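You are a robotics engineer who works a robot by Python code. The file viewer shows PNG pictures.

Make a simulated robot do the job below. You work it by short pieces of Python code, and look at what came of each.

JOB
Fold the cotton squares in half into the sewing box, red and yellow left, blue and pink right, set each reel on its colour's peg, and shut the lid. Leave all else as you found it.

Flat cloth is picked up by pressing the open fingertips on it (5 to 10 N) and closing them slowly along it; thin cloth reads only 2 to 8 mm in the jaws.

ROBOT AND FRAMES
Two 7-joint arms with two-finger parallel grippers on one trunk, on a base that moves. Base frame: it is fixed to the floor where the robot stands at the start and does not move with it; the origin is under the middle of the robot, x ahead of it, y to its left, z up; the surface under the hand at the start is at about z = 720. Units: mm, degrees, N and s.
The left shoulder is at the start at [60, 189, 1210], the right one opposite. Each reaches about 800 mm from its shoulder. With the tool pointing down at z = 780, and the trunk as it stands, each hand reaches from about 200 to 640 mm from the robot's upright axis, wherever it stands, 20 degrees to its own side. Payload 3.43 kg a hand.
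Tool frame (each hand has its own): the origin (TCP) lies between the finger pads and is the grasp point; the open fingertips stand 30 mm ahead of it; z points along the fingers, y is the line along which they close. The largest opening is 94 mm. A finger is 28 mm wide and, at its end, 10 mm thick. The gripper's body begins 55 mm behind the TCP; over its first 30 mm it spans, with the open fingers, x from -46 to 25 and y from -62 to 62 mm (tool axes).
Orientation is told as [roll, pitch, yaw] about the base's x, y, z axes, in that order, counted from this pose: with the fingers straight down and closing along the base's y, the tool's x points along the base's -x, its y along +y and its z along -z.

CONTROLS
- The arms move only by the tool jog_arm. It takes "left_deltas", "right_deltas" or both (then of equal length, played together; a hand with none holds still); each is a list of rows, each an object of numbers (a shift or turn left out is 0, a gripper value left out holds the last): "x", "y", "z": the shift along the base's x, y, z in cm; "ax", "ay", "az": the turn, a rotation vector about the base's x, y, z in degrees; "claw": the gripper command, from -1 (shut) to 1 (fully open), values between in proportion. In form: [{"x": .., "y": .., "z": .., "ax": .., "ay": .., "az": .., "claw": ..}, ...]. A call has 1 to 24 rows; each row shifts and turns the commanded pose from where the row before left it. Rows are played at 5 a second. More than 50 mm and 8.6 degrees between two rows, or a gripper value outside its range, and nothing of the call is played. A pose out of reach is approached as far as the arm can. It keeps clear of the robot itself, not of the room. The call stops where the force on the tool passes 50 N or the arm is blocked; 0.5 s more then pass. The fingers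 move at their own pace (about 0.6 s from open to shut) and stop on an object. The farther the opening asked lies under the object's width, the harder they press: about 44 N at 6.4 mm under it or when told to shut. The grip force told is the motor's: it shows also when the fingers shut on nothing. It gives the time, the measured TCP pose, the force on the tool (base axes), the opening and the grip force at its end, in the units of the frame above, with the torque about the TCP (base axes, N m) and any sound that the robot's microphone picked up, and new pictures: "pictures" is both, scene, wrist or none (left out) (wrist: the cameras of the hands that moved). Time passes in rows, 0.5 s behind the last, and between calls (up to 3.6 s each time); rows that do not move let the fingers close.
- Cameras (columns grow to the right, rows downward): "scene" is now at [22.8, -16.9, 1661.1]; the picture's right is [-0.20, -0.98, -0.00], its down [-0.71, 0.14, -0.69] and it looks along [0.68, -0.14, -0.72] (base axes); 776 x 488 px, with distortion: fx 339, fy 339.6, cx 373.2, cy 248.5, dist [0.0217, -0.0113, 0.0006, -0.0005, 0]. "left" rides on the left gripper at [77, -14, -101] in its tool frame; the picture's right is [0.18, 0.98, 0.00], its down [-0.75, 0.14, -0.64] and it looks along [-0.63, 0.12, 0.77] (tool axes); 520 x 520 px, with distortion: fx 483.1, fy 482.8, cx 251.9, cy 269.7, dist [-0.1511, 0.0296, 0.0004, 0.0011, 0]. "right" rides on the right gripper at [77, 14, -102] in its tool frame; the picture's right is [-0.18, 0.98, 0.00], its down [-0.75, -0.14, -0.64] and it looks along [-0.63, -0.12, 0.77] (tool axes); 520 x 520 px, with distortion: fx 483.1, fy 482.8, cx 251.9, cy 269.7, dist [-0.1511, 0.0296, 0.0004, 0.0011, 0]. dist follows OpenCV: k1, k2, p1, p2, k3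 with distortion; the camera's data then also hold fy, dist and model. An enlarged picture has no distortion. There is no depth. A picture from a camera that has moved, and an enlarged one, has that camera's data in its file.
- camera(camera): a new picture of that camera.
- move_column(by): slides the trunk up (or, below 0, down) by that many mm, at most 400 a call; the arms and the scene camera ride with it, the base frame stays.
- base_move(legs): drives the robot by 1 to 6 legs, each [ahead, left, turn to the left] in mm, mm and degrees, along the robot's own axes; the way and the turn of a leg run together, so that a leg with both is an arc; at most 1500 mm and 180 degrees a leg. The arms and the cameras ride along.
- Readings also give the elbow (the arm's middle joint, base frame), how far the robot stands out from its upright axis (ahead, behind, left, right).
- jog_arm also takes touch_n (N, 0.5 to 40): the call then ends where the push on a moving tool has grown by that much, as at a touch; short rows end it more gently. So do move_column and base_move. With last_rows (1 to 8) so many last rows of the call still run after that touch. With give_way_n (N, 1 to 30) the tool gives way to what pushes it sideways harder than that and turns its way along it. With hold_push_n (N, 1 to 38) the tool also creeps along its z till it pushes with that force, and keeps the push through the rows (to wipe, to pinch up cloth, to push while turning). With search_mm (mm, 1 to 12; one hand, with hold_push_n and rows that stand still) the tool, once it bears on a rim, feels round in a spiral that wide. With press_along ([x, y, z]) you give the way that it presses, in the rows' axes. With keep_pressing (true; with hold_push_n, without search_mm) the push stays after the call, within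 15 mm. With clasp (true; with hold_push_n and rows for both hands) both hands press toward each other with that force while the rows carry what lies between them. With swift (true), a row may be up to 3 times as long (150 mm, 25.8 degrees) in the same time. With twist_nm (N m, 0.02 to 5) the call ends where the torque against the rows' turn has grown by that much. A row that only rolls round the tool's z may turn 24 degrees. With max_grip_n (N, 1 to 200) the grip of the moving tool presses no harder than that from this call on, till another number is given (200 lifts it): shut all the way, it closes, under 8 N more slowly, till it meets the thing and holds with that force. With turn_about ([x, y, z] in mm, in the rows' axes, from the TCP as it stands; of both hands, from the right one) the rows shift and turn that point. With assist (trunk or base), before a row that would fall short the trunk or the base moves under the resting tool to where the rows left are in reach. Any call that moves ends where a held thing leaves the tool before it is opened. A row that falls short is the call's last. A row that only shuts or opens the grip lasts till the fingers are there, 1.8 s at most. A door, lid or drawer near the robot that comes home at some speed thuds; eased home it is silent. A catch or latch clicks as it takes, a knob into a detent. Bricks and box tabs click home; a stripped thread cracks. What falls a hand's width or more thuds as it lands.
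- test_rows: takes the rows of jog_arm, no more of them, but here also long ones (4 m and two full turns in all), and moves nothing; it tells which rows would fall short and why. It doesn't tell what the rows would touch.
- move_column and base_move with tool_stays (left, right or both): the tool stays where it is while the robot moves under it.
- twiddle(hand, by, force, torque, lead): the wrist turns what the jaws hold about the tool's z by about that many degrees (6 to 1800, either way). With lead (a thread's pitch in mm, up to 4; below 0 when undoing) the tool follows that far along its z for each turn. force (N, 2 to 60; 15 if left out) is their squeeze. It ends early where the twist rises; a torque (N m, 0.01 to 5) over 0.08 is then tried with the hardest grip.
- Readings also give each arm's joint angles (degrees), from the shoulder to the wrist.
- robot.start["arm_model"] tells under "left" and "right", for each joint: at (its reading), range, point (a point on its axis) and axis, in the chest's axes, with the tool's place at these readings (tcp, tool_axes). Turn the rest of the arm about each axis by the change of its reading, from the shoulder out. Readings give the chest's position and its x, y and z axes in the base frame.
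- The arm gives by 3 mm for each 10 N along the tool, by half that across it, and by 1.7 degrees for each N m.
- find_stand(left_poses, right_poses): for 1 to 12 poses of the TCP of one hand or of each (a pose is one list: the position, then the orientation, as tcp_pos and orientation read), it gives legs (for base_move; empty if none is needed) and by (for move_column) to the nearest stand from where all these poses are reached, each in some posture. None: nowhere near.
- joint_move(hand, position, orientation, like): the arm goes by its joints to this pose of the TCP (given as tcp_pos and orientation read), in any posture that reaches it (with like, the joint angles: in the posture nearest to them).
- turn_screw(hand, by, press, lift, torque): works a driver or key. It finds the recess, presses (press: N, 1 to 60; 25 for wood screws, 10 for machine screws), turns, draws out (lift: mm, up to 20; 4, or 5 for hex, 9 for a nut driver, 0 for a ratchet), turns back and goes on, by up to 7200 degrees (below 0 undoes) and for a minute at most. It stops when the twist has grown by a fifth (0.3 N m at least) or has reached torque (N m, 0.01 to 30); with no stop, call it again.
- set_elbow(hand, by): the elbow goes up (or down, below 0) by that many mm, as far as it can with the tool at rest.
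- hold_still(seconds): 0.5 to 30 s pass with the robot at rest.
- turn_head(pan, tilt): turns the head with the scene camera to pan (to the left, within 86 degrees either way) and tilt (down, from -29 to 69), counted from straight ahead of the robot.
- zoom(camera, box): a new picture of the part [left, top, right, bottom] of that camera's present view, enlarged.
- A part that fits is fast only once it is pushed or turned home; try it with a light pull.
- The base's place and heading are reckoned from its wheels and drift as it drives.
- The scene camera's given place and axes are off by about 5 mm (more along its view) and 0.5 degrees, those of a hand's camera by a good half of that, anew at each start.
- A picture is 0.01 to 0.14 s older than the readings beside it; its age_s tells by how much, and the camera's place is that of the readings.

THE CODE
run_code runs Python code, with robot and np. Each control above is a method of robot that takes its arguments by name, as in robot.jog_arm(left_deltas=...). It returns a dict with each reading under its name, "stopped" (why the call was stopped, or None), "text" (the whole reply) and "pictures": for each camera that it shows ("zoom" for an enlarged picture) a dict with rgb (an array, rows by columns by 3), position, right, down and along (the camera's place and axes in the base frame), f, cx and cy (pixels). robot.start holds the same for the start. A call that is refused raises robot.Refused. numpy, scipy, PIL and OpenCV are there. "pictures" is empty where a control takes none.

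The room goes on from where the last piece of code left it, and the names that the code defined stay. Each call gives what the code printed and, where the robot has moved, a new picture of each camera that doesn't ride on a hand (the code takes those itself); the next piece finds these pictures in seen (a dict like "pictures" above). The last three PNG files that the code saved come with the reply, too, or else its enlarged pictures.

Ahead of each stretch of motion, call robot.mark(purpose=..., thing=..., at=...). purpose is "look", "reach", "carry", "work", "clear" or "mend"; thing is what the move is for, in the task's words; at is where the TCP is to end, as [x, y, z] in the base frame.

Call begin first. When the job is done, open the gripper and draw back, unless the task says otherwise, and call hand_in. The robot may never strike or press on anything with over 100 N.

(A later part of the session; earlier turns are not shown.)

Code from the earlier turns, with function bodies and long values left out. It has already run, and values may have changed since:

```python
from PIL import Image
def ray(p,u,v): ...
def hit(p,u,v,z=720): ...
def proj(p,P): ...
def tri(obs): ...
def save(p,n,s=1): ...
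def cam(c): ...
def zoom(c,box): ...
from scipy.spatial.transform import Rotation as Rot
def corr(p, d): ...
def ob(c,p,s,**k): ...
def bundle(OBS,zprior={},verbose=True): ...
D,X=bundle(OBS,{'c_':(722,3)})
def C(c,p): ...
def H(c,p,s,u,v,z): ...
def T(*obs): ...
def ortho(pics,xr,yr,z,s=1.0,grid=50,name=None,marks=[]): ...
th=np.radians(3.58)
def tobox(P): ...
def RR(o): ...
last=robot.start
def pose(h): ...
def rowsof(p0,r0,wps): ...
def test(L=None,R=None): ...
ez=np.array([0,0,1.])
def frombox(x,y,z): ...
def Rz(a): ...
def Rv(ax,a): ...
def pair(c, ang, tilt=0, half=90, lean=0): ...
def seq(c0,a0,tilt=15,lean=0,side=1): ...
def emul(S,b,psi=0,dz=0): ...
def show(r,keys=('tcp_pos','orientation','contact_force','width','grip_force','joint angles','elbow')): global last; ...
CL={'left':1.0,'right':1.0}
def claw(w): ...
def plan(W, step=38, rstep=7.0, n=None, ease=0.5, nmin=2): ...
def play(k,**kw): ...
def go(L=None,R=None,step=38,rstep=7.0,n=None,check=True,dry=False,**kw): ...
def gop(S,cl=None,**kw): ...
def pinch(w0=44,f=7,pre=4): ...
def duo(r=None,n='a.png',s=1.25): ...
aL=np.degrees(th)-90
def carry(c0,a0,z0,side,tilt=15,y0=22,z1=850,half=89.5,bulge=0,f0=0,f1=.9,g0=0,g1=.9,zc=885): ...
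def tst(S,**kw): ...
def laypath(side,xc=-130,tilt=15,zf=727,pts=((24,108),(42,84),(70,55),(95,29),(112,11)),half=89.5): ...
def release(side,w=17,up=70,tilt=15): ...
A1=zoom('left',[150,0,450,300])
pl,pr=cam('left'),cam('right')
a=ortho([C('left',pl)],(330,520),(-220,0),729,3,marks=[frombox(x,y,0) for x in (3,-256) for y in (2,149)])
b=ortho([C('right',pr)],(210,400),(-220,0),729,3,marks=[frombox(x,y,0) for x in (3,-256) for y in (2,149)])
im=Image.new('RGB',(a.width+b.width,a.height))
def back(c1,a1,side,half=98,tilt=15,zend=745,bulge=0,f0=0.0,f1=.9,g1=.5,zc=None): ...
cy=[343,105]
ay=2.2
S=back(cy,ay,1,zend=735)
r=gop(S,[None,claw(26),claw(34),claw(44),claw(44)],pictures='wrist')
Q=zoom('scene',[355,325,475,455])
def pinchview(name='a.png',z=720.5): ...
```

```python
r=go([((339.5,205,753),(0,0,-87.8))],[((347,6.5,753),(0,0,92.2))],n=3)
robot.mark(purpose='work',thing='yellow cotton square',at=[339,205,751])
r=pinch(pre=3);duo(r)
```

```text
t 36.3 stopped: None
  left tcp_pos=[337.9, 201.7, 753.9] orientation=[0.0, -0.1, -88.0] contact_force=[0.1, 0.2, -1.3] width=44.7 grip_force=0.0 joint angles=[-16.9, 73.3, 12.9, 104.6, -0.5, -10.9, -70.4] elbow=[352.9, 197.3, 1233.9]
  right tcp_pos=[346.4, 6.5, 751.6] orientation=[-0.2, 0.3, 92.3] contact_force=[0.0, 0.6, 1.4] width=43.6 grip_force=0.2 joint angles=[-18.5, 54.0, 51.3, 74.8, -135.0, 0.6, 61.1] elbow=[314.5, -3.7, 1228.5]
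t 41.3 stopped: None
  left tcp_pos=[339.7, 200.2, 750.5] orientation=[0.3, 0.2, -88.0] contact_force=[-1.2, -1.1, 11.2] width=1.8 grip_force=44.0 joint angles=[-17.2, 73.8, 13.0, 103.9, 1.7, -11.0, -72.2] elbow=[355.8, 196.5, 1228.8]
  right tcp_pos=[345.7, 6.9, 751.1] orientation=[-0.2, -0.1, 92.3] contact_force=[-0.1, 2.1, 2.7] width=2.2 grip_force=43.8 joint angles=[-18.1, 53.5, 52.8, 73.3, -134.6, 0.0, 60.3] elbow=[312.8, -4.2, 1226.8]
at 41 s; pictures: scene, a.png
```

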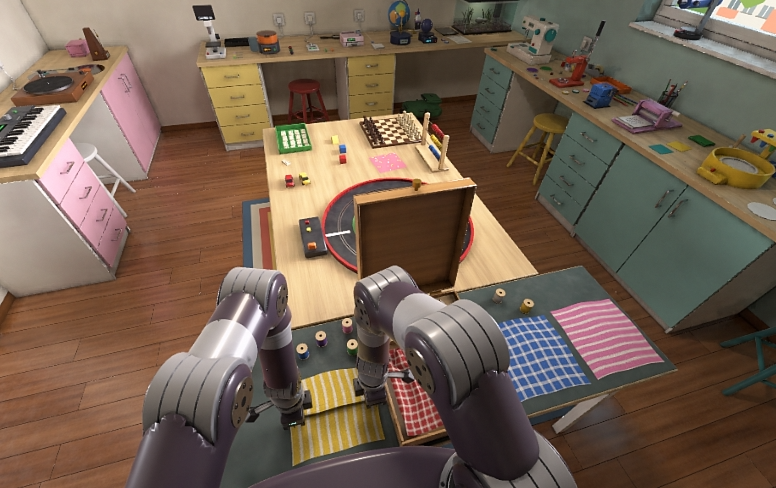

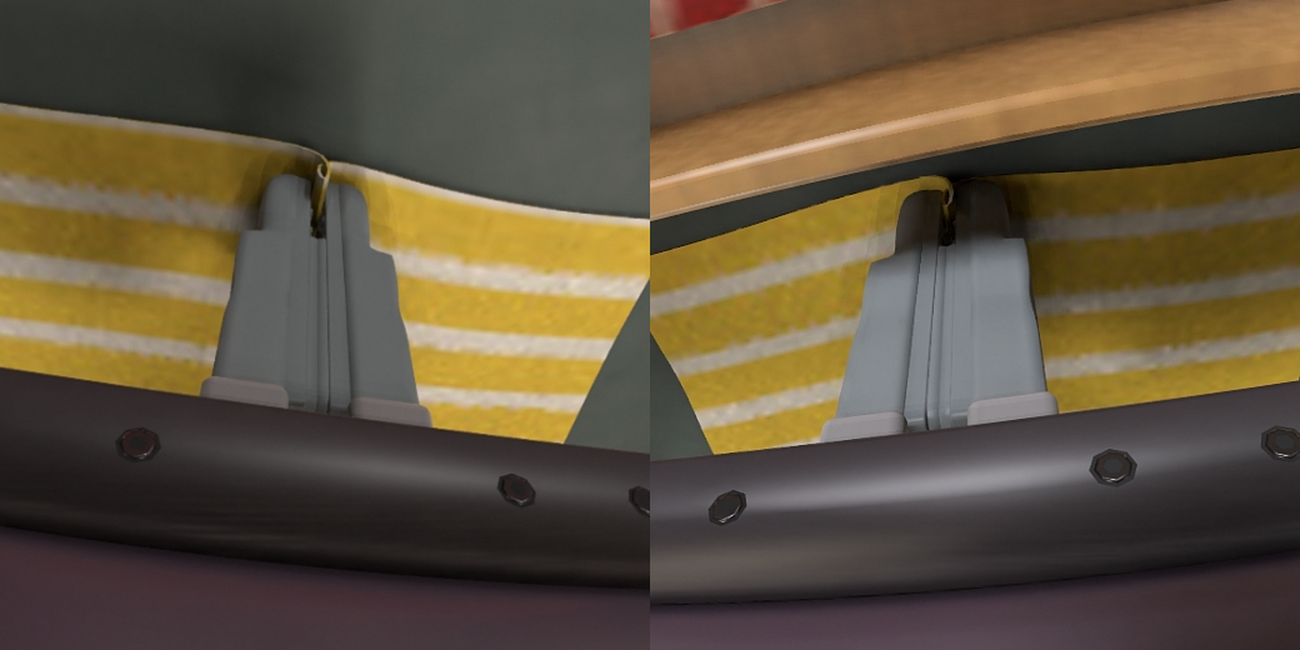

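```python
def meas(h): return np.array(last[h+'_tcp_pos'],float),RR(last[h+'_orientation'])
CMD={h:meas(h) for h in ('left','right')}
for h in CMD: CMD[h]=(CMD[h][0]-ez*0.3*last[h+'_contact_force'][2],CMD[h][1])
def pose(h): return CMD[h][0].copy(),CMD[h][1]
def resync(hs=('left','right'),press=False):
    for h in hs:
        p,rr=meas(h)
        if press: p=p-ez*0.3*max(0,last[h+'_contact_force'][2])
        CMD[h]=(p,rr)
def play(k,**kw):
    r=robot.jog_arm(**k,**kw);show(r)
    for h in ('left','right'):
        if h+'_deltas' in k:
            p,rr=pose(h)
            for q in k[h+'_deltas']:
                if 'claw' in q: CL[h]=q['claw']
                p=p+10*np.array([q.get(a,0) for a in 'xyz']);rr=Rot.from_rotvec(np.radians([q.get(a,0) for a in ('ax','ay','az')]))*rr
            CMD[h]=(p,rr)
            if r['stopped'] or 'hold_push_n' in kw or 'give_way_n' in kw: resync([h],press='hold_push_n' in kw)
            else: print('  ',h,'measured - commanded',meas(h)[0]-p)
    return r
def lift(c,a,half,z=835): return [pair([c[0],c[1],745],a,half=half),pair([c[0],c[1],z],a,half=half)]
cy=[342.7,103.5];hy=96
found=None
for kw in [dict(bulge=15,g0=.5,g1=.97),dict(bulge=25,g0=.5,g1=.97),dict(bulge=15,g0=.3,g1=.97),dict(bulge=15,g0=.7,g1=.97)]:
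    S=lift(cy,2,hy)+carry(cy,2,850,1,half=hy,z1=858,zc=888,**kw)
    print(kw,end=' ')
    if tst(S,step=38,rstep=7.5): found=S;break
if found:
    print(test(*emul(found+laypath(1,half=hy,zf=735)+[pair(frombox(-130,130,815),aL,-15,half=hy)],(0,0))))
```

```text
{'bulge': 15, 'g0': 0.5, 'g1': 0.97} ok 19
every row is in reach
at 41 s; pictures: scene
```

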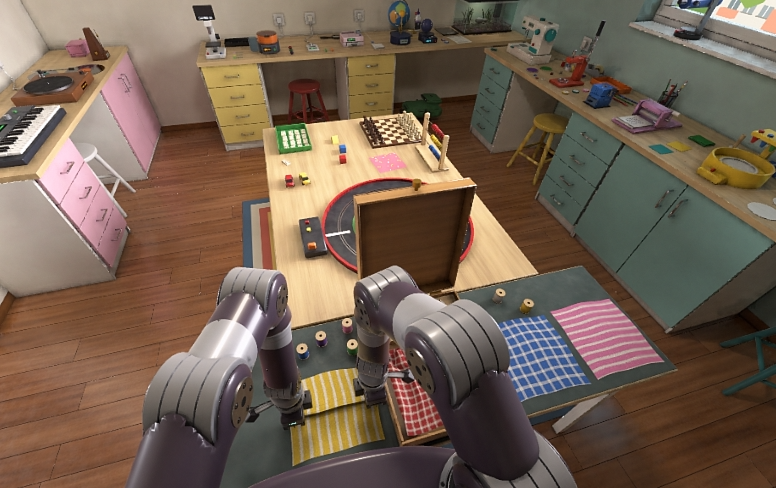

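```python
S=lift(cy,2,hy,z=855)+carry(cy,2,876,1,half=hy,z1=860,zc=888,bulge=15,g0=.5,g1=.97,y0=20)
robot.mark(purpose='carry',thing='yellow cotton square',at=[float(v) for v in S[-1][0][0]])
r=gop(S,-1,step=30,rstep=7.3,pictures='wrist');duo()
Q=zoom('scene',[340,310,540,470]);save(Q,'b.png',1.5)
```

```text
t 46.4 stopped: None
  left tcp_pos=[458.1, -153.6, 891.3] orientation=[14.6, -0.3, -175.8] contact_force=[-0.2, -0.2, 0.5] width=1.8 grip_force=44.2 joint angles=[-44.0, 86.6, -10.4, 50.5, 14.5, 43.4, -141.4] elbow=[283.8, 64.0, 1225.0]
  right tcp_pos=[270.1, -167.5, 888.1] orientation=[-15.1, 0.0, 3.5] contact_force=[-0.3, -0.3, -0.2] width=2.0 grip_force=43.9 joint angles=[6.2, 8.4, 72.2, 100.9, -105.1, 15.6, 95.5] elbow=[236.3, -105.2, 1357.7]
   left measured - commanded [-1.2  1.4  2.3]
   right measured - commanded [ 2.4 -0.5 -0.9]
at 47 s; pictures: scene, a.png, b.png
```

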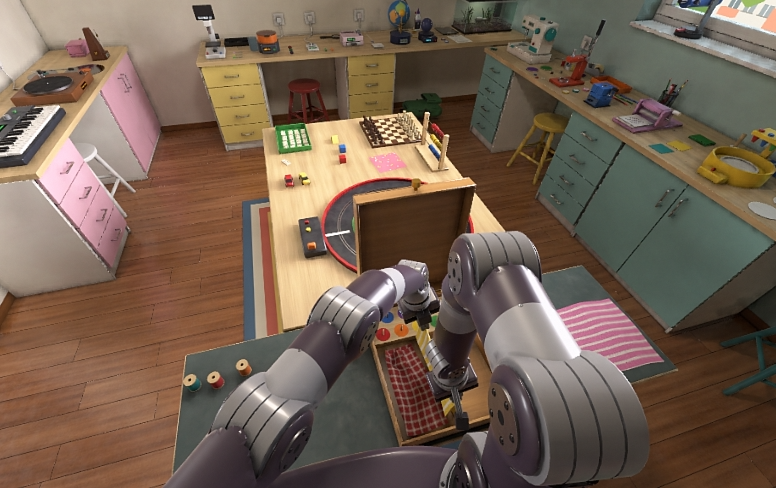

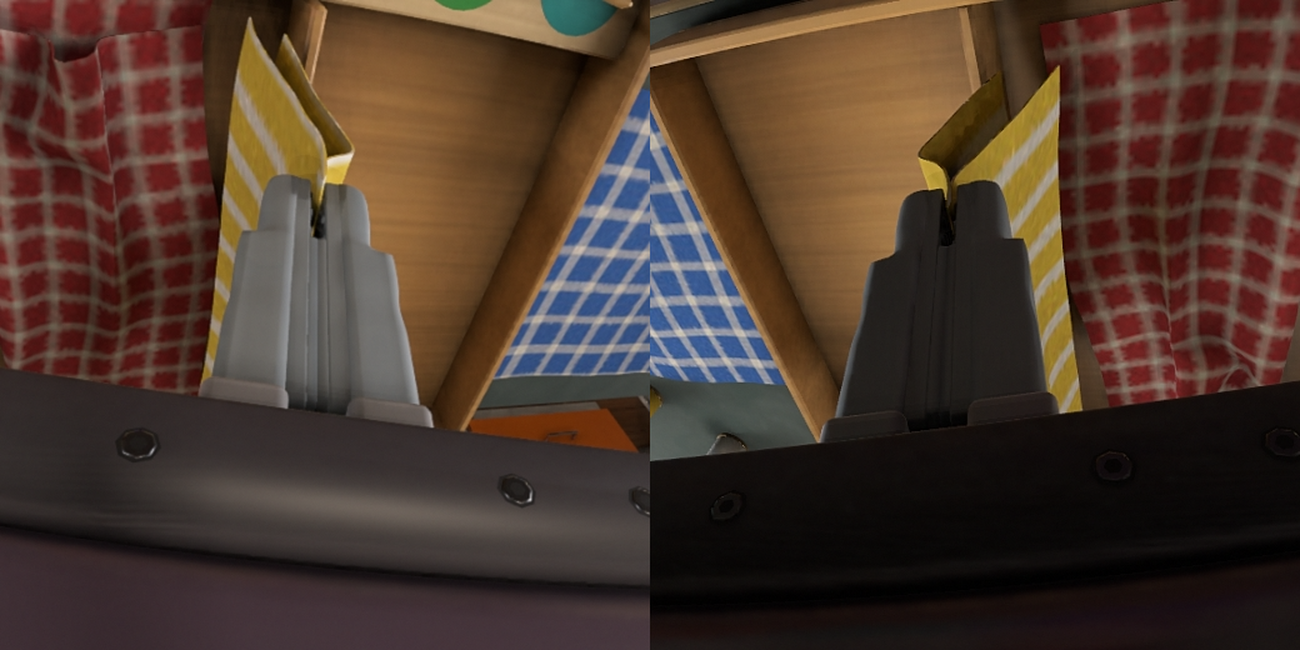

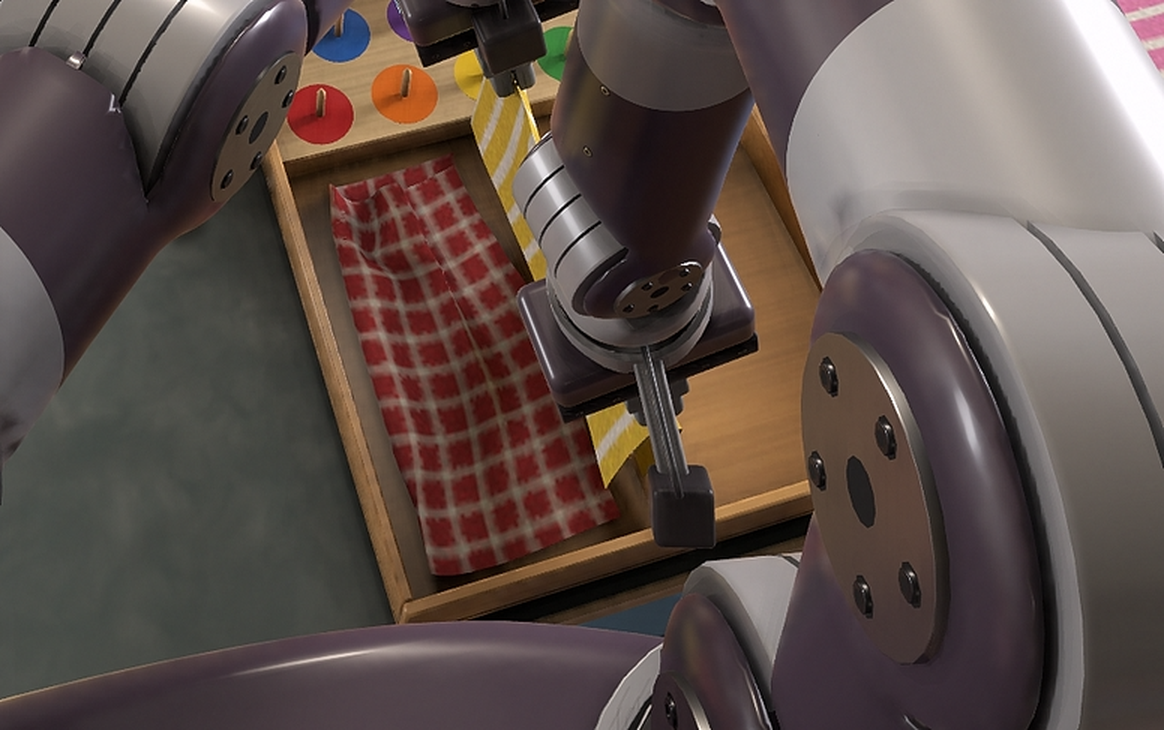

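```python
pl,pr=cam('left'),cam('right')
P,e=T(('right',pr,1,327.2,52.8),('scene',Q,1.5,607,490));print(tobox(P),e)
zb=P[2]
for c,p,uv in (('right',pr,(327.2,52.8)),('right',pr,(280.8,57.6)),('left',pl,(200,13.6)),('left',pl,(229,27))): print(c,tobox(H(c,p,1,*uv,zb)))
for h in ('left','right'): print(h,tobox(meas(h)[0]+meas(h)[1].apply([0,0,-30])))
for uv in ((432,574),(620,516),(452,156),(331,185)): print('red corner',tobox(H('scene',Q,1.5,*uv,730)))
```

```text
[-232.2   28.4  752.1] [0.6, 0.6]
right [-232.8   28.6  752.1]
right [-232.7    6.4  752.1]
left [ -4.4  22.5 752.1]
left [ -8.8   7.8 752.1]
left [-31.7  21.7 862.3]
right [-220.1   19.3  859.1]
red corner [-241.   130.5  730. ]
red corner [-240.5   20.5  730. ]
red corner [-11.1  37.1 730. ]
red corner [-10.2 118.6 730. ]
at 47 s; pictures: none, as the robot has not moved
```

```python
S=laypath(1,xc=-133,zf=731,pts=((17,111),(35,87),(63,61),(93,34),(115,14)),half=96.5)
robot.mark(purpose='work',thing='yellow cotton square',at=[float(v) for v in S[-1][0][0]])
r=gop(S,-1,step=14,pictures='wrist');duo()
```

```text
t 49.6 stopped: None
  left tcp_pos=[447.2, -60.2, 774.3] orientation=[14.6, -0.4, -175.9] contact_force=[0.0, -0.7, 0.5] width=1.8 grip_force=44.5 joint angles=[-37.1, 87.5, 0.7, 60.6, 28.1, 24.2, -163.6] elbow=[309.9, 94.9, 1188.4]
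  right tcp_pos=[255.4, -75.9, 772.0] orientation=[-15.0, 0.1, 3.5] contact_force=[-0.2, 0.5, -0.5] width=2.0 grip_force=43.3 joint angles=[-19.1, 30.8, 86.5, 69.5, -99.5, 14.8, 115.8] elbow=[246.4, -21.4, 1243.5]
   left measured - commanded [-0.2  0.4  0.3]
   right measured - commanded [ 0.6 -3.3 -2. ]
at 50 s; pictures: scene, a.png
```

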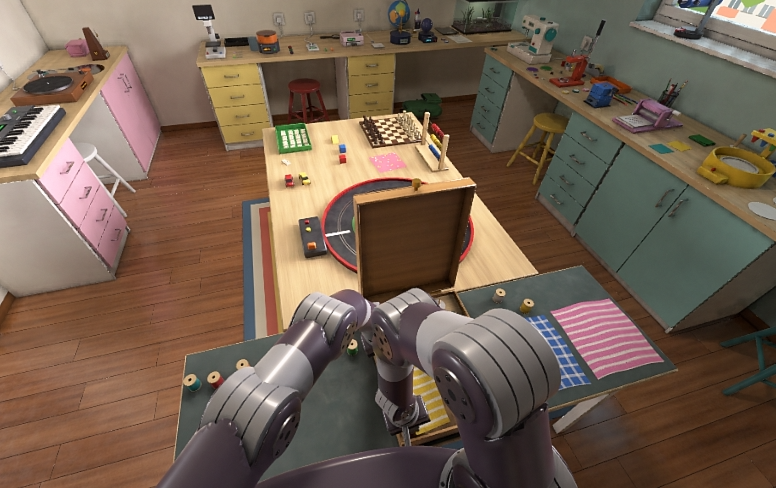

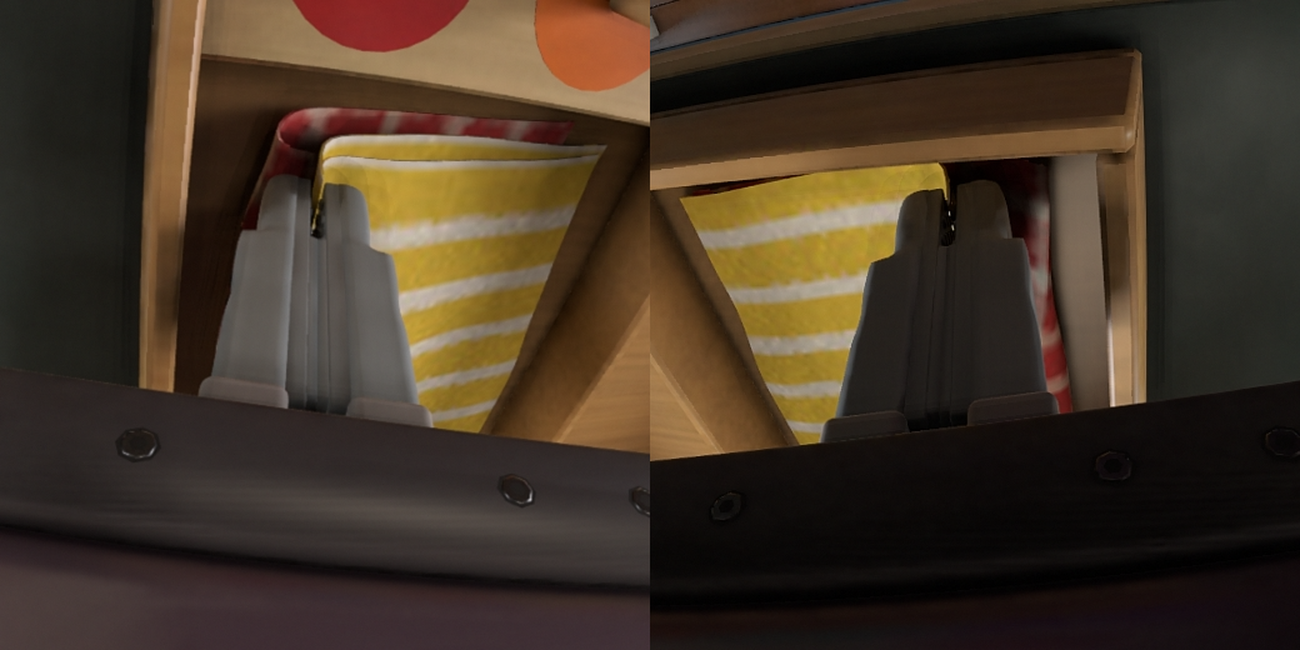

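```python
robot.mark(purpose='clear',thing='yellow cotton square',at=[447,-42,842])
r=release(1);duo()
```

```text
t 52.6 stopped: None
  left tcp_pos=[445.3, -42.3, 843.8] orientation=[14.6, -0.4, -176.2] contact_force=[-0.2, -0.3, 0.1] width=16.5 grip_force=0.0 joint angles=[-35.5, 72.3, 4.2, 73.9, 30.2, 23.2, -167.8] elbow=[309.8, 105.7, 1261.2]
  right tcp_pos=[254.7, -55.5, 841.2] orientation=[-15.0, 0.2, 3.5] contact_force=[-0.1, -0.7, -0.1] width=17.3 grip_force=0.1 joint angles=[-24.2, 19.1, 75.6, 90.8, -89.6, 14.0, 110.8] elbow=[242.7, -0.5, 1310.8]
   left measured - commanded [-1.   0.2  2.2]
   right measured - commanded [ 1.  -1.  -0.4]
at 53 s; pictures: scene, a.png
```

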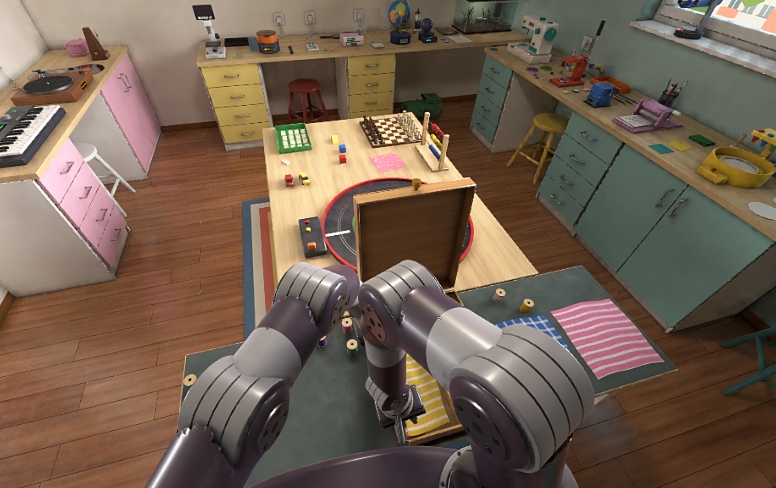

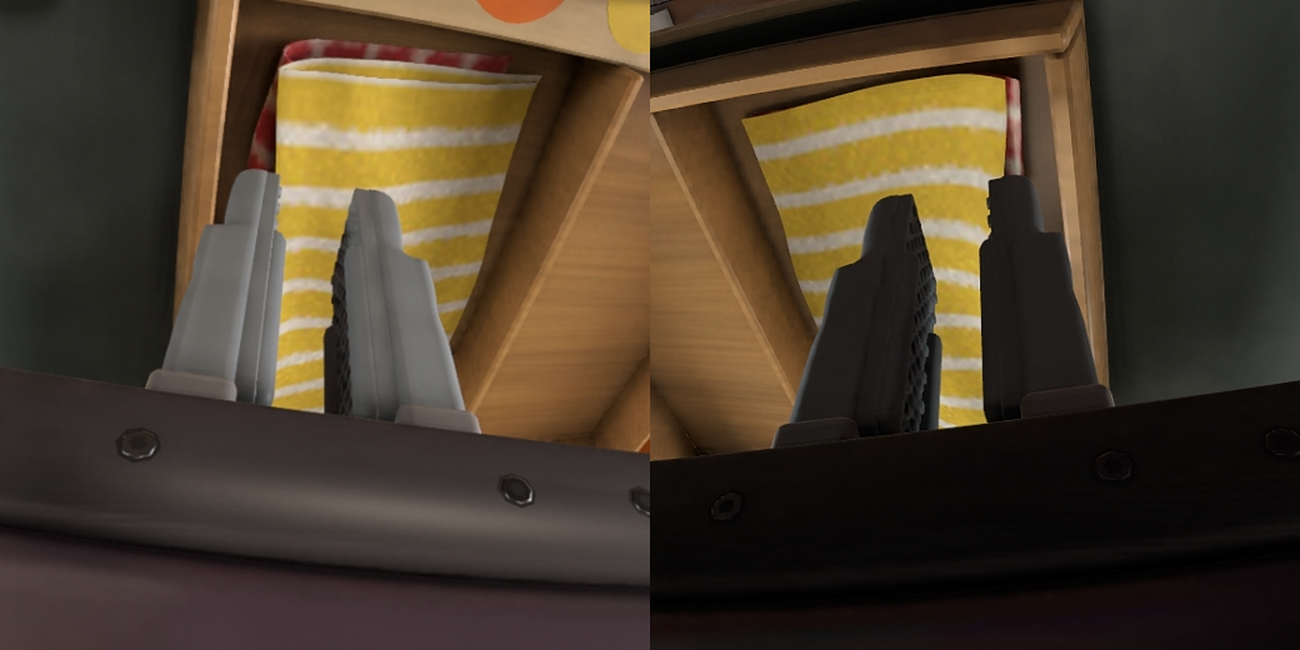

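```python
S=back([345,82],-5,1,half=97,zend=830,zc=822,g1=.45)
for i,pitch in enumerate((9,12,10,5,0)):
    p,rr=S[i][1];S[i][1]=(p,Rv([0,1,0],pitch)*rr)
robot.mark(purpose='reach',thing='blue cotton square',at=[378,-391,751])
r=gop(S,[None,claw(26),claw(34),claw(44),claw(44)],rstep=7.5)
Q=zoom('scene',[355,325,475,455]);save(Q,'b.png',1.5)
```

```text
t 55.9 stopped: None
  left tcp_pos=[352.9, 179.3, 861.2] orientation=[-0.2, -0.2, -94.7] contact_force=[-0.1, 0.2, 0.3] width=44.0 grip_force=0.0 joint angles=[-19.9, 47.1, 24.0, 107.8, 13.2, 1.1, -87.8] elbow=[315.9, 195.0, 1339.1]
  right tcp_pos=[336.4, -16.7, 859.6] orientation=[-0.2, 0.4, 84.9] contact_force=[-0.4, -0.3, 0.8] width=44.2 grip_force=0.1 joint angles=[-15.0, 36.8, 41.2, 102.2, -118.9, 0.5, 48.8] elbow=[304.6, -22.3, 1337.8]
   left measured - commanded [-0.6  0.7  1.2]
   right measured - commanded [-0.1 -2.1 -0.4]
at 56 s; pictures: scene, b.png
```

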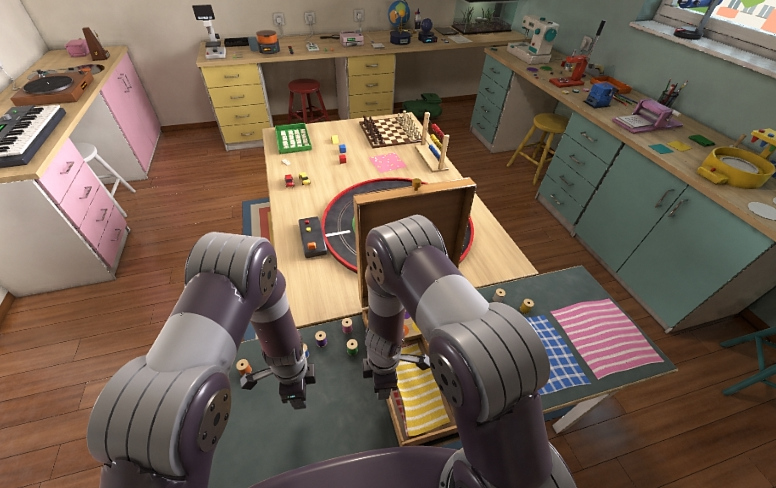

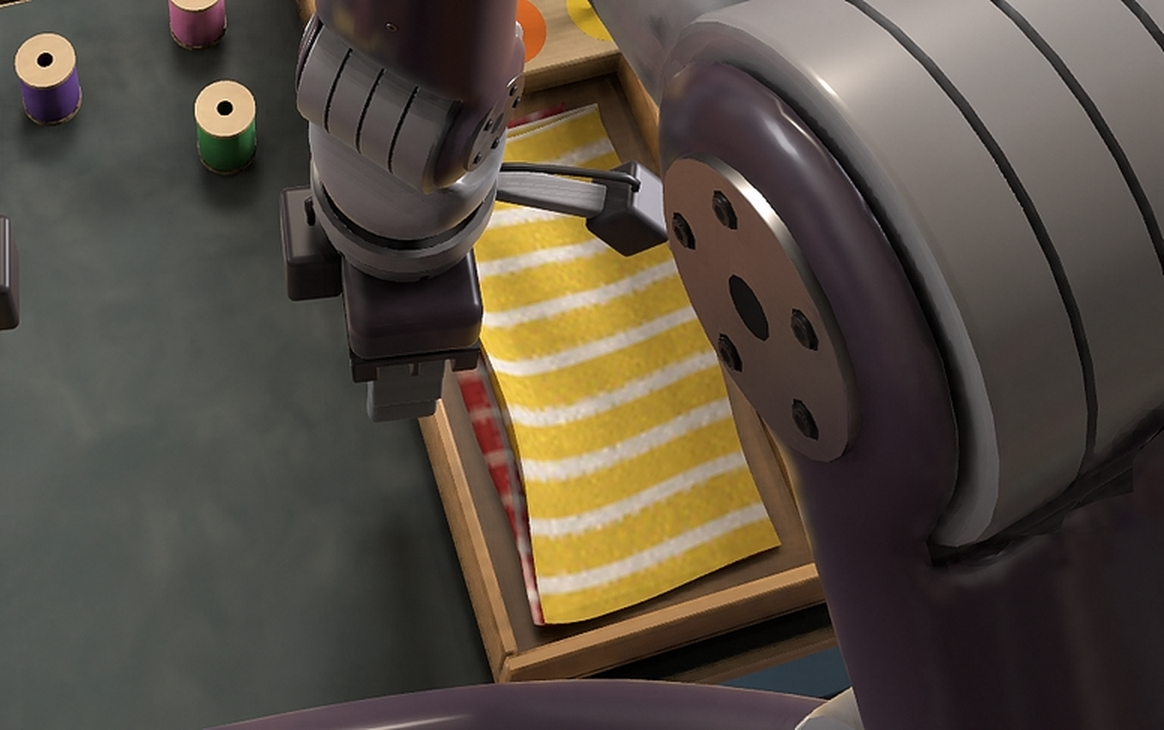

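```python
def emul2(S,b,psi,cur=(-6.3,102.1,0.1)):
    Ri=Rz(cur[2]-psi)
    return [[(Ri.apply(s[i][0]-np.array([b[0],b[1],0]))+np.array([cur[0],cur[1],0]),Ri*s[i][1]) for s in S] for i in (0,1)]
aR=np.degrees(th)+90
def full(c,a,side,hh=97,**kw):
    kw={**dict(bulge=15,g0=.5,g1=.97,y0=20),**kw}
    return [pair([*c,721],a,half=hh)]+lift(c,a,hh,855)+carry(c,a,876,side,half=hh,z1=860,zc=888,**kw)+laypath(side,half=hh)+[pair(frombox(-130,side*130,808),np.degrees(th)-90*side,-15,half=hh)]
for b,psi in (((32,-510),7),((31,-490),7),((32,-510),3.6)):
    for c in ([381,-488],[396,-737]):
        print(b,psi,c,test(*emul2(full(c,1.9,-1),b,psi))[:300])
```

```text
(32, -510) 7 [381, -488] every row is in reach
(32, -510) 7 [396, -737] left hand would fall short: row 14 (row 14: the arm would meet the other arm; short by 16.0 mm and 0.0 degrees; another posture of the arm reaches the last pose; with assist the robot looks for a place from which the rows are in reach)
(31, -490) 7 [381, -488] every row is in reach
(31, -490) 7 [396, -737] every row is in reach
(32, -510) 3.6 [381, -488] left hand would fall short: row 8, 9, 10, 11 (row 8: the arm would meet the robot's body; short by 6.0 mm and 5.0 degrees; another posture of the arm reaches the last pose; with assist the robot looks for a place from which the rows are in reach)
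(32, -510) 3.6 [396, -737] left hand would fall short: row 8, 9, 10, 14 (row 8: the arm would meet the robot's body; short by 22.0 mm and 7.0 degrees; another posture of the arm reaches the last pose; with assist the robot looks for a place from which the rows are in reach)
right hand would fall short: row 9 (row 9: the arm w
at 56 s; pictures: scene
```

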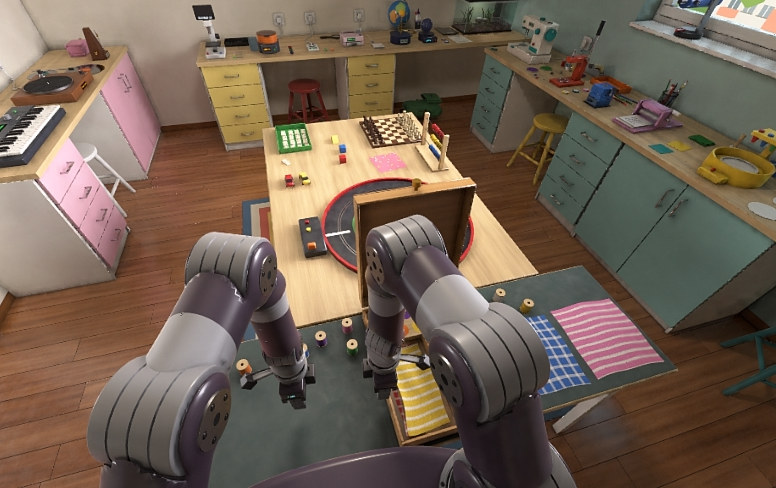

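```python
print(last['robot x, y, heading'],last['chest axes'])
def drive(x,y,psi):
    global last
    x0,y0,h0=last['robot x, y, heading'];t=psi-h0
    d=Rz(-(h0+t/2)).apply([x-x0,y-y0,0])/np.sinc(np.radians(t)/2/np.pi)
    print('leg',d[:2],t)
    r=robot.base_move(legs=[[float(d[0]),float(d[1]),float(t)]]);show(r);print(r['robot x, y, heading'],r['chest position'],r['chest axes'])
    return r
robot.mark(purpose='reach',thing='blue cotton square',at=[378,-391,751])
r=drive(28,-512,7.3)
S3=cam('scene');duo()
```

```text
[-6.3, 101.9, -0.4] [[1.0, -0.0029, -0.0015], [0.0029, 1.0, 0.0005], [0.0015, -0.0005, 1.0]]
leg [  -2.7 -615.3] 7.7
t 59.2 stopped: None
  left tcp_pos=[377.1, -395.4, 861.6] orientation=[-0.1, -0.1, -87.5] contact_force=[-0.3, 0.7, 0.0] width=44.0 grip_force=0.0 joint angles=[-19.7, 46.8, 24.5, 107.5, 13.3, 1.1, -88.1] elbow=[334.6, -382.9, 1334.3]
  right tcp_pos=[383.9, -592.1, 859.4] orientation=[0.0, 0.2, 92.1] contact_force=[0.1, -1.0, -0.7] width=44.2 grip_force=0.1 joint angles=[-14.9, 36.8, 41.2, 102.2, -118.8, 0.4, 48.8] elbow=[353.1, -603.6, 1337.4]
[27.5, -516.8, 7.1] [31.2, -519.8, 1210.3] [[0.9925, 0.1219, -0.0017], [-0.1219, 0.9925, 0.0022], [0.002, -0.002, 1.0]]
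at 59 s; pictures: scene, a.png
```

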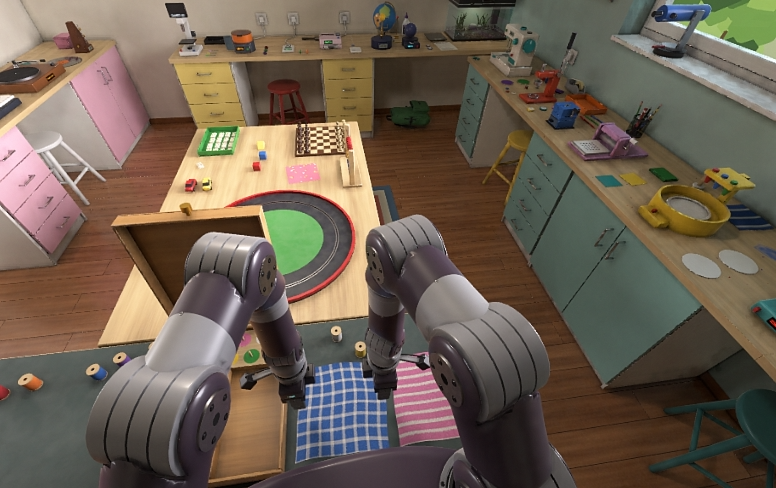

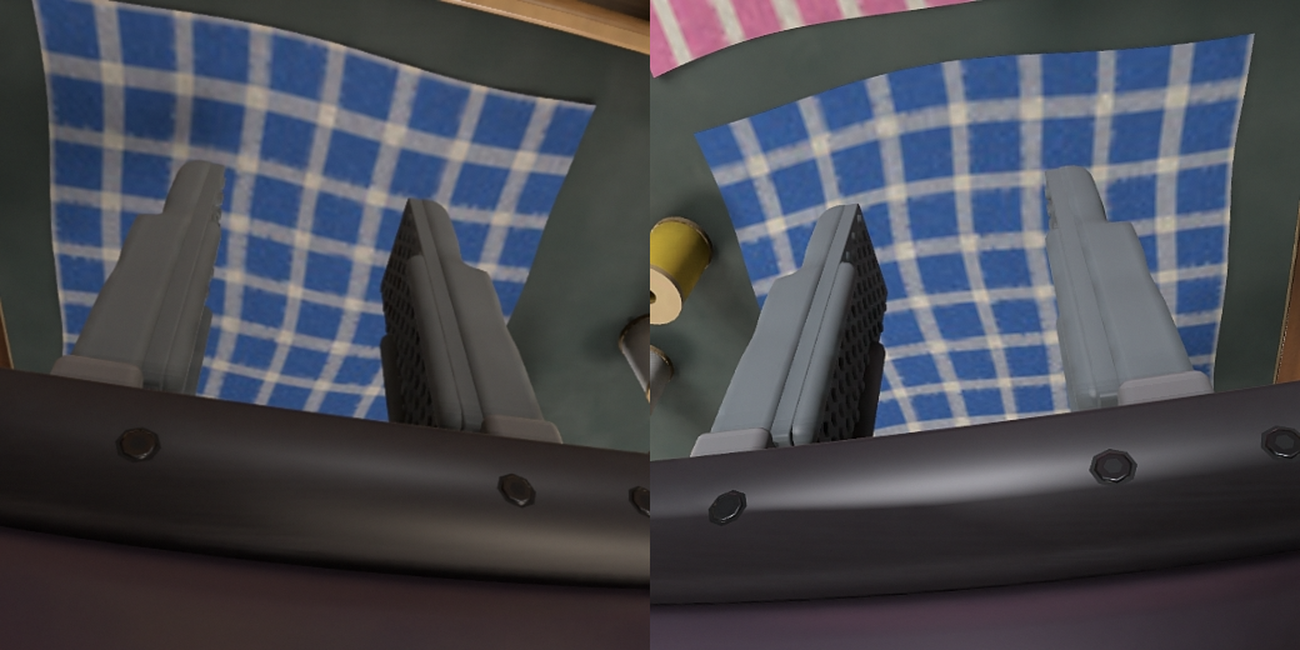

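```python
rr_=robot.camera(camera='left');print(rr_.keys());print(rr_['text'][:600])
pl,pr=cam('left'),cam('right')
a=ortho([C('left',pl)],(240,520),(-620,-330),721,2.2,marks=[meas('left')[0]]);b=ortho([C('right',pr)],(240,520),(-640,-350),721,2.2,marks=[meas('right')[0]])
im=Image.new('RGB',(a.width+b.width,a.height));im.paste(a,(0,0));im.paste(b,(a.width,0));im.save('a.png')
U1=zoom('scene',[200,320,470,488]);U2=zoom('scene',[280,320,400,400]);U3=zoom('scene',[200,400,400,488])
ortho([C('scene',q) for q in (cam('scene'),U1,U2,U3)],(200,640),(-800,-150),721,2,name='b.png')
print('FL',H('left',pl,1.25,596,105,721),'NL',H('left',pl,1.25,33,0,721),'FR',H('right',pr,1.25,695-650,133,721),'NR',H('right',pr,1.25,1254-650,34,721))
print('old FL',X['c_bFL'],'FR',X['c_bFR'])
```

```text
dict_keys(['stopped', 'text', 'taken', 'pictures'])
taken
FL [ 491.6 -369.4  721. ] NL [ 263.8 -381.   721. ] FR [ 498.6 -599.6  721. ] NR [ 272.  -604.7  721. ]
old FL [ 489.2 -369.1  722.1] FR [ 497.1 -592.8  722.1]
at 59 s; pictures: a.png, b.png
```

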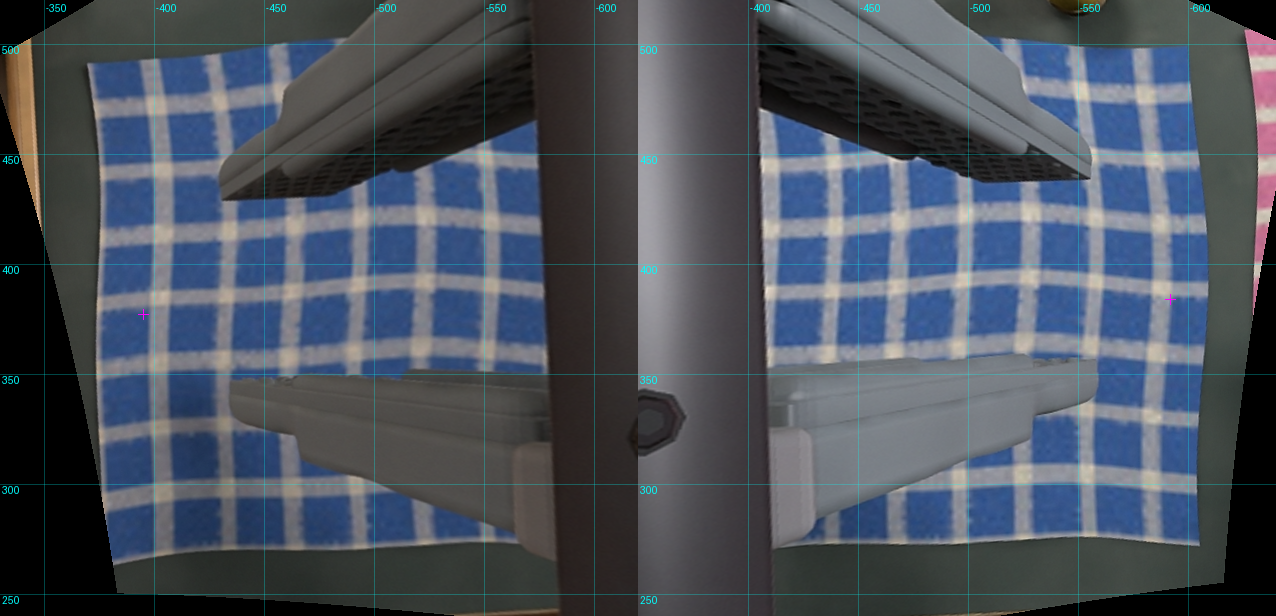

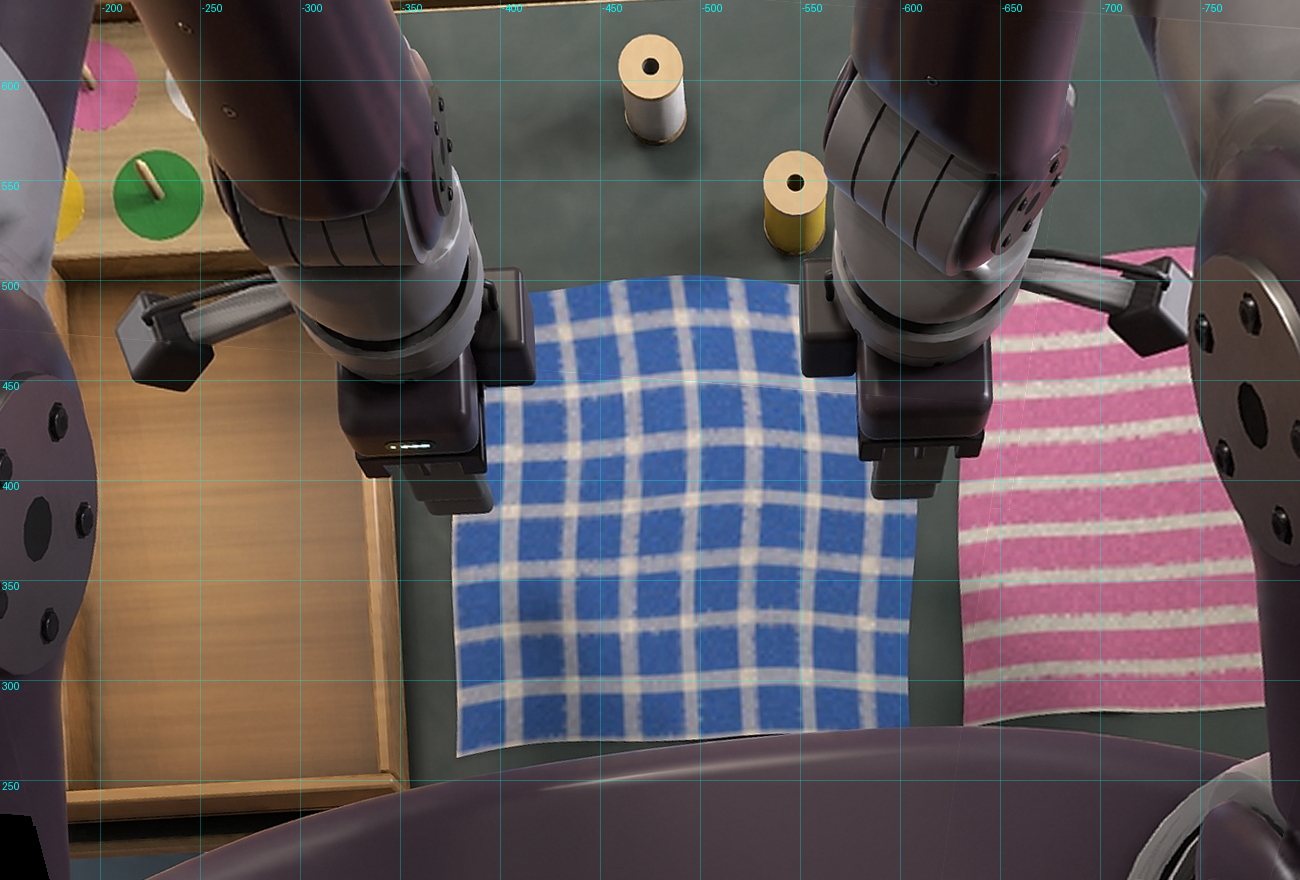

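```python
B0=np.array([493.0,-185.3,0])
# the tool's pose at rest, from the hand camera's place
def tcp_from_cam(h,p=None):
    p=p or cam(h);m=np.array([77,-14,-101.]) if h=='left' else np.array([77,14,-102.])
    R0_=np.diag([-1.,1,-1]);return p['position']-meas(h)[1].as_matrix()@R0_@m
resync()
for h in ('left','right'):
    print(h,meas(h)[0],tcp_from_cam(h));CMD[h]=(tcp_from_cam(h),CMD[h][1])
cb=[382.7,-491.5];ab=1.8
S=[pair([*cb,740],ab,half=98),pair([*cb,723],ab,half=98)]
r=gop(S,None,n=7)
if max(np.abs(meas(h)[0]-S[-1][i][0]).max() for i,h in enumerate(('left','right')))<4.5:
    robot.mark(purpose='work',thing='blue cotton square',at=[380,-393,751])
    r=pinch(pre=3);duo(r)
```

```text
left [ 377.1 -395.4  861.6] [ 377.9 -396.3  861.1]
right [ 383.9 -592.1  859.4] [ 384.3 -591.7  860. ]
t 61.7 stopped: None
  left tcp_pos=[377.7, -393.5, 751.9] orientation=[-0.1, -0.3, -88.0] contact_force=[0.8, 0.2, -0.3] width=44.0 grip_force=0.0 joint angles=[-19.5, 56.7, 45.9, 76.8, 14.8, 0.6, -90.3] elbow=[341.5, -380.8, 1230.0]
  right tcp_pos=[385.5, -588.6, 751.1] orientation=[0.0, 0.5, 92.0] contact_force=[-0.1, 0.1, -0.5] width=44.2 grip_force=0.0 joint angles=[-15.1, 49.6, 59.5, 71.1, -116.5, 0.4, 46.6] elbow=[352.1, -600.8, 1227.2]
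   left measured - commanded [-1.9  0.  -1.1]
   right measured - commanded [-0.3  0.9 -1.9]
t 66.5 stopped: None
  left tcp_pos=[377.4, -392.9, 750.7] orientation=[0.1, 0.0, -88.2] contact_force=[0.7, 0.3, 8.8] width=1.7 grip_force=44.4 joint angles=[-19.7, 58.4, 43.2, 78.5, 14.2, -0.4, -89.7] elbow=[342.0, -383.4, 1228.4]
  right tcp_pos=[385.2, -588.3, 750.9] orientation=[0.1, 0.0, 91.8] contact_force=[0.0, 1.0, 3.9] width=2.0 grip_force=43.8 joint angles=[-14.8, 49.5, 60.0, 70.5, -116.2, 0.0, 46.3] elbow=[354.9, -597.2, 1227.2]
at 67 s; pictures: scene, a.png
```

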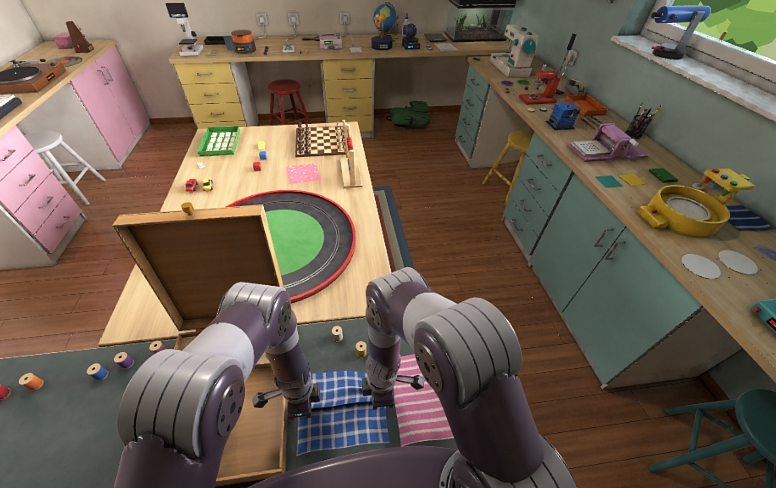

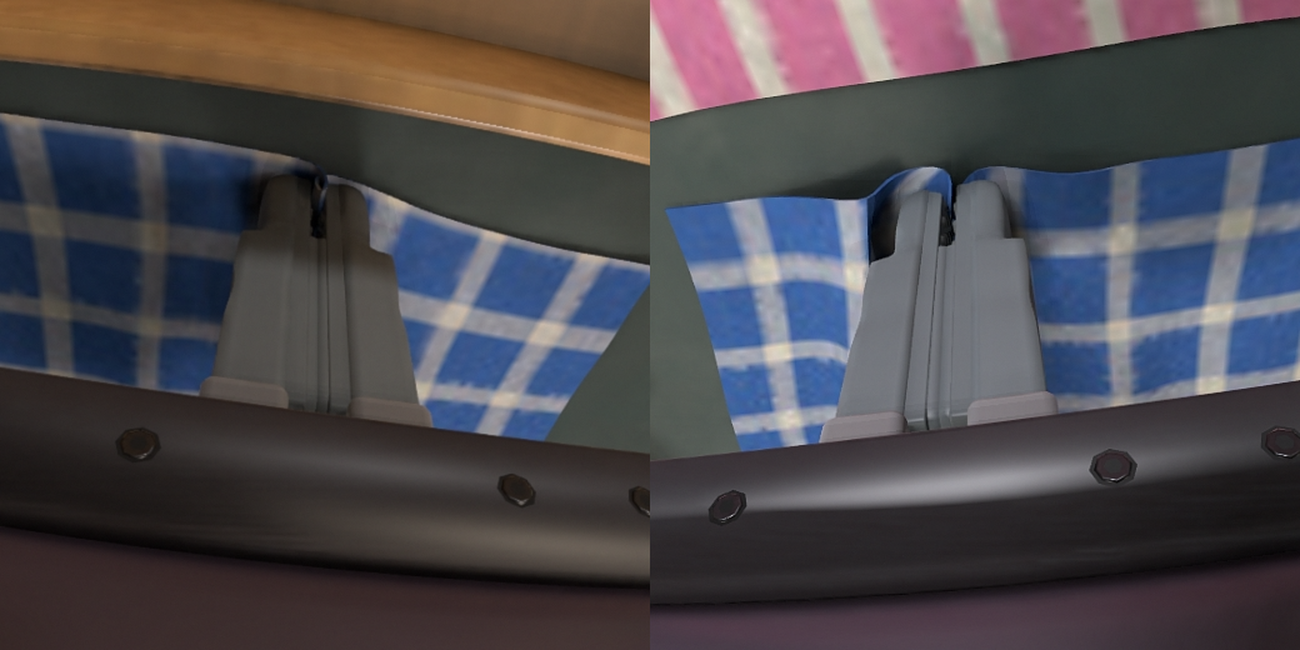

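```python
Q=zoom('scene',[285,360,405,465]);save(Q,'b.png',1.5)
ortho([C('scene',Q)],(240,520),(-640,-340),721,3,name='a.png')
A1=zoom('right',[100,80,340,320]);save(A1,'c.png',1.6)
```

```text
at 67 s; pictures: b.png, a.png, c.png
```

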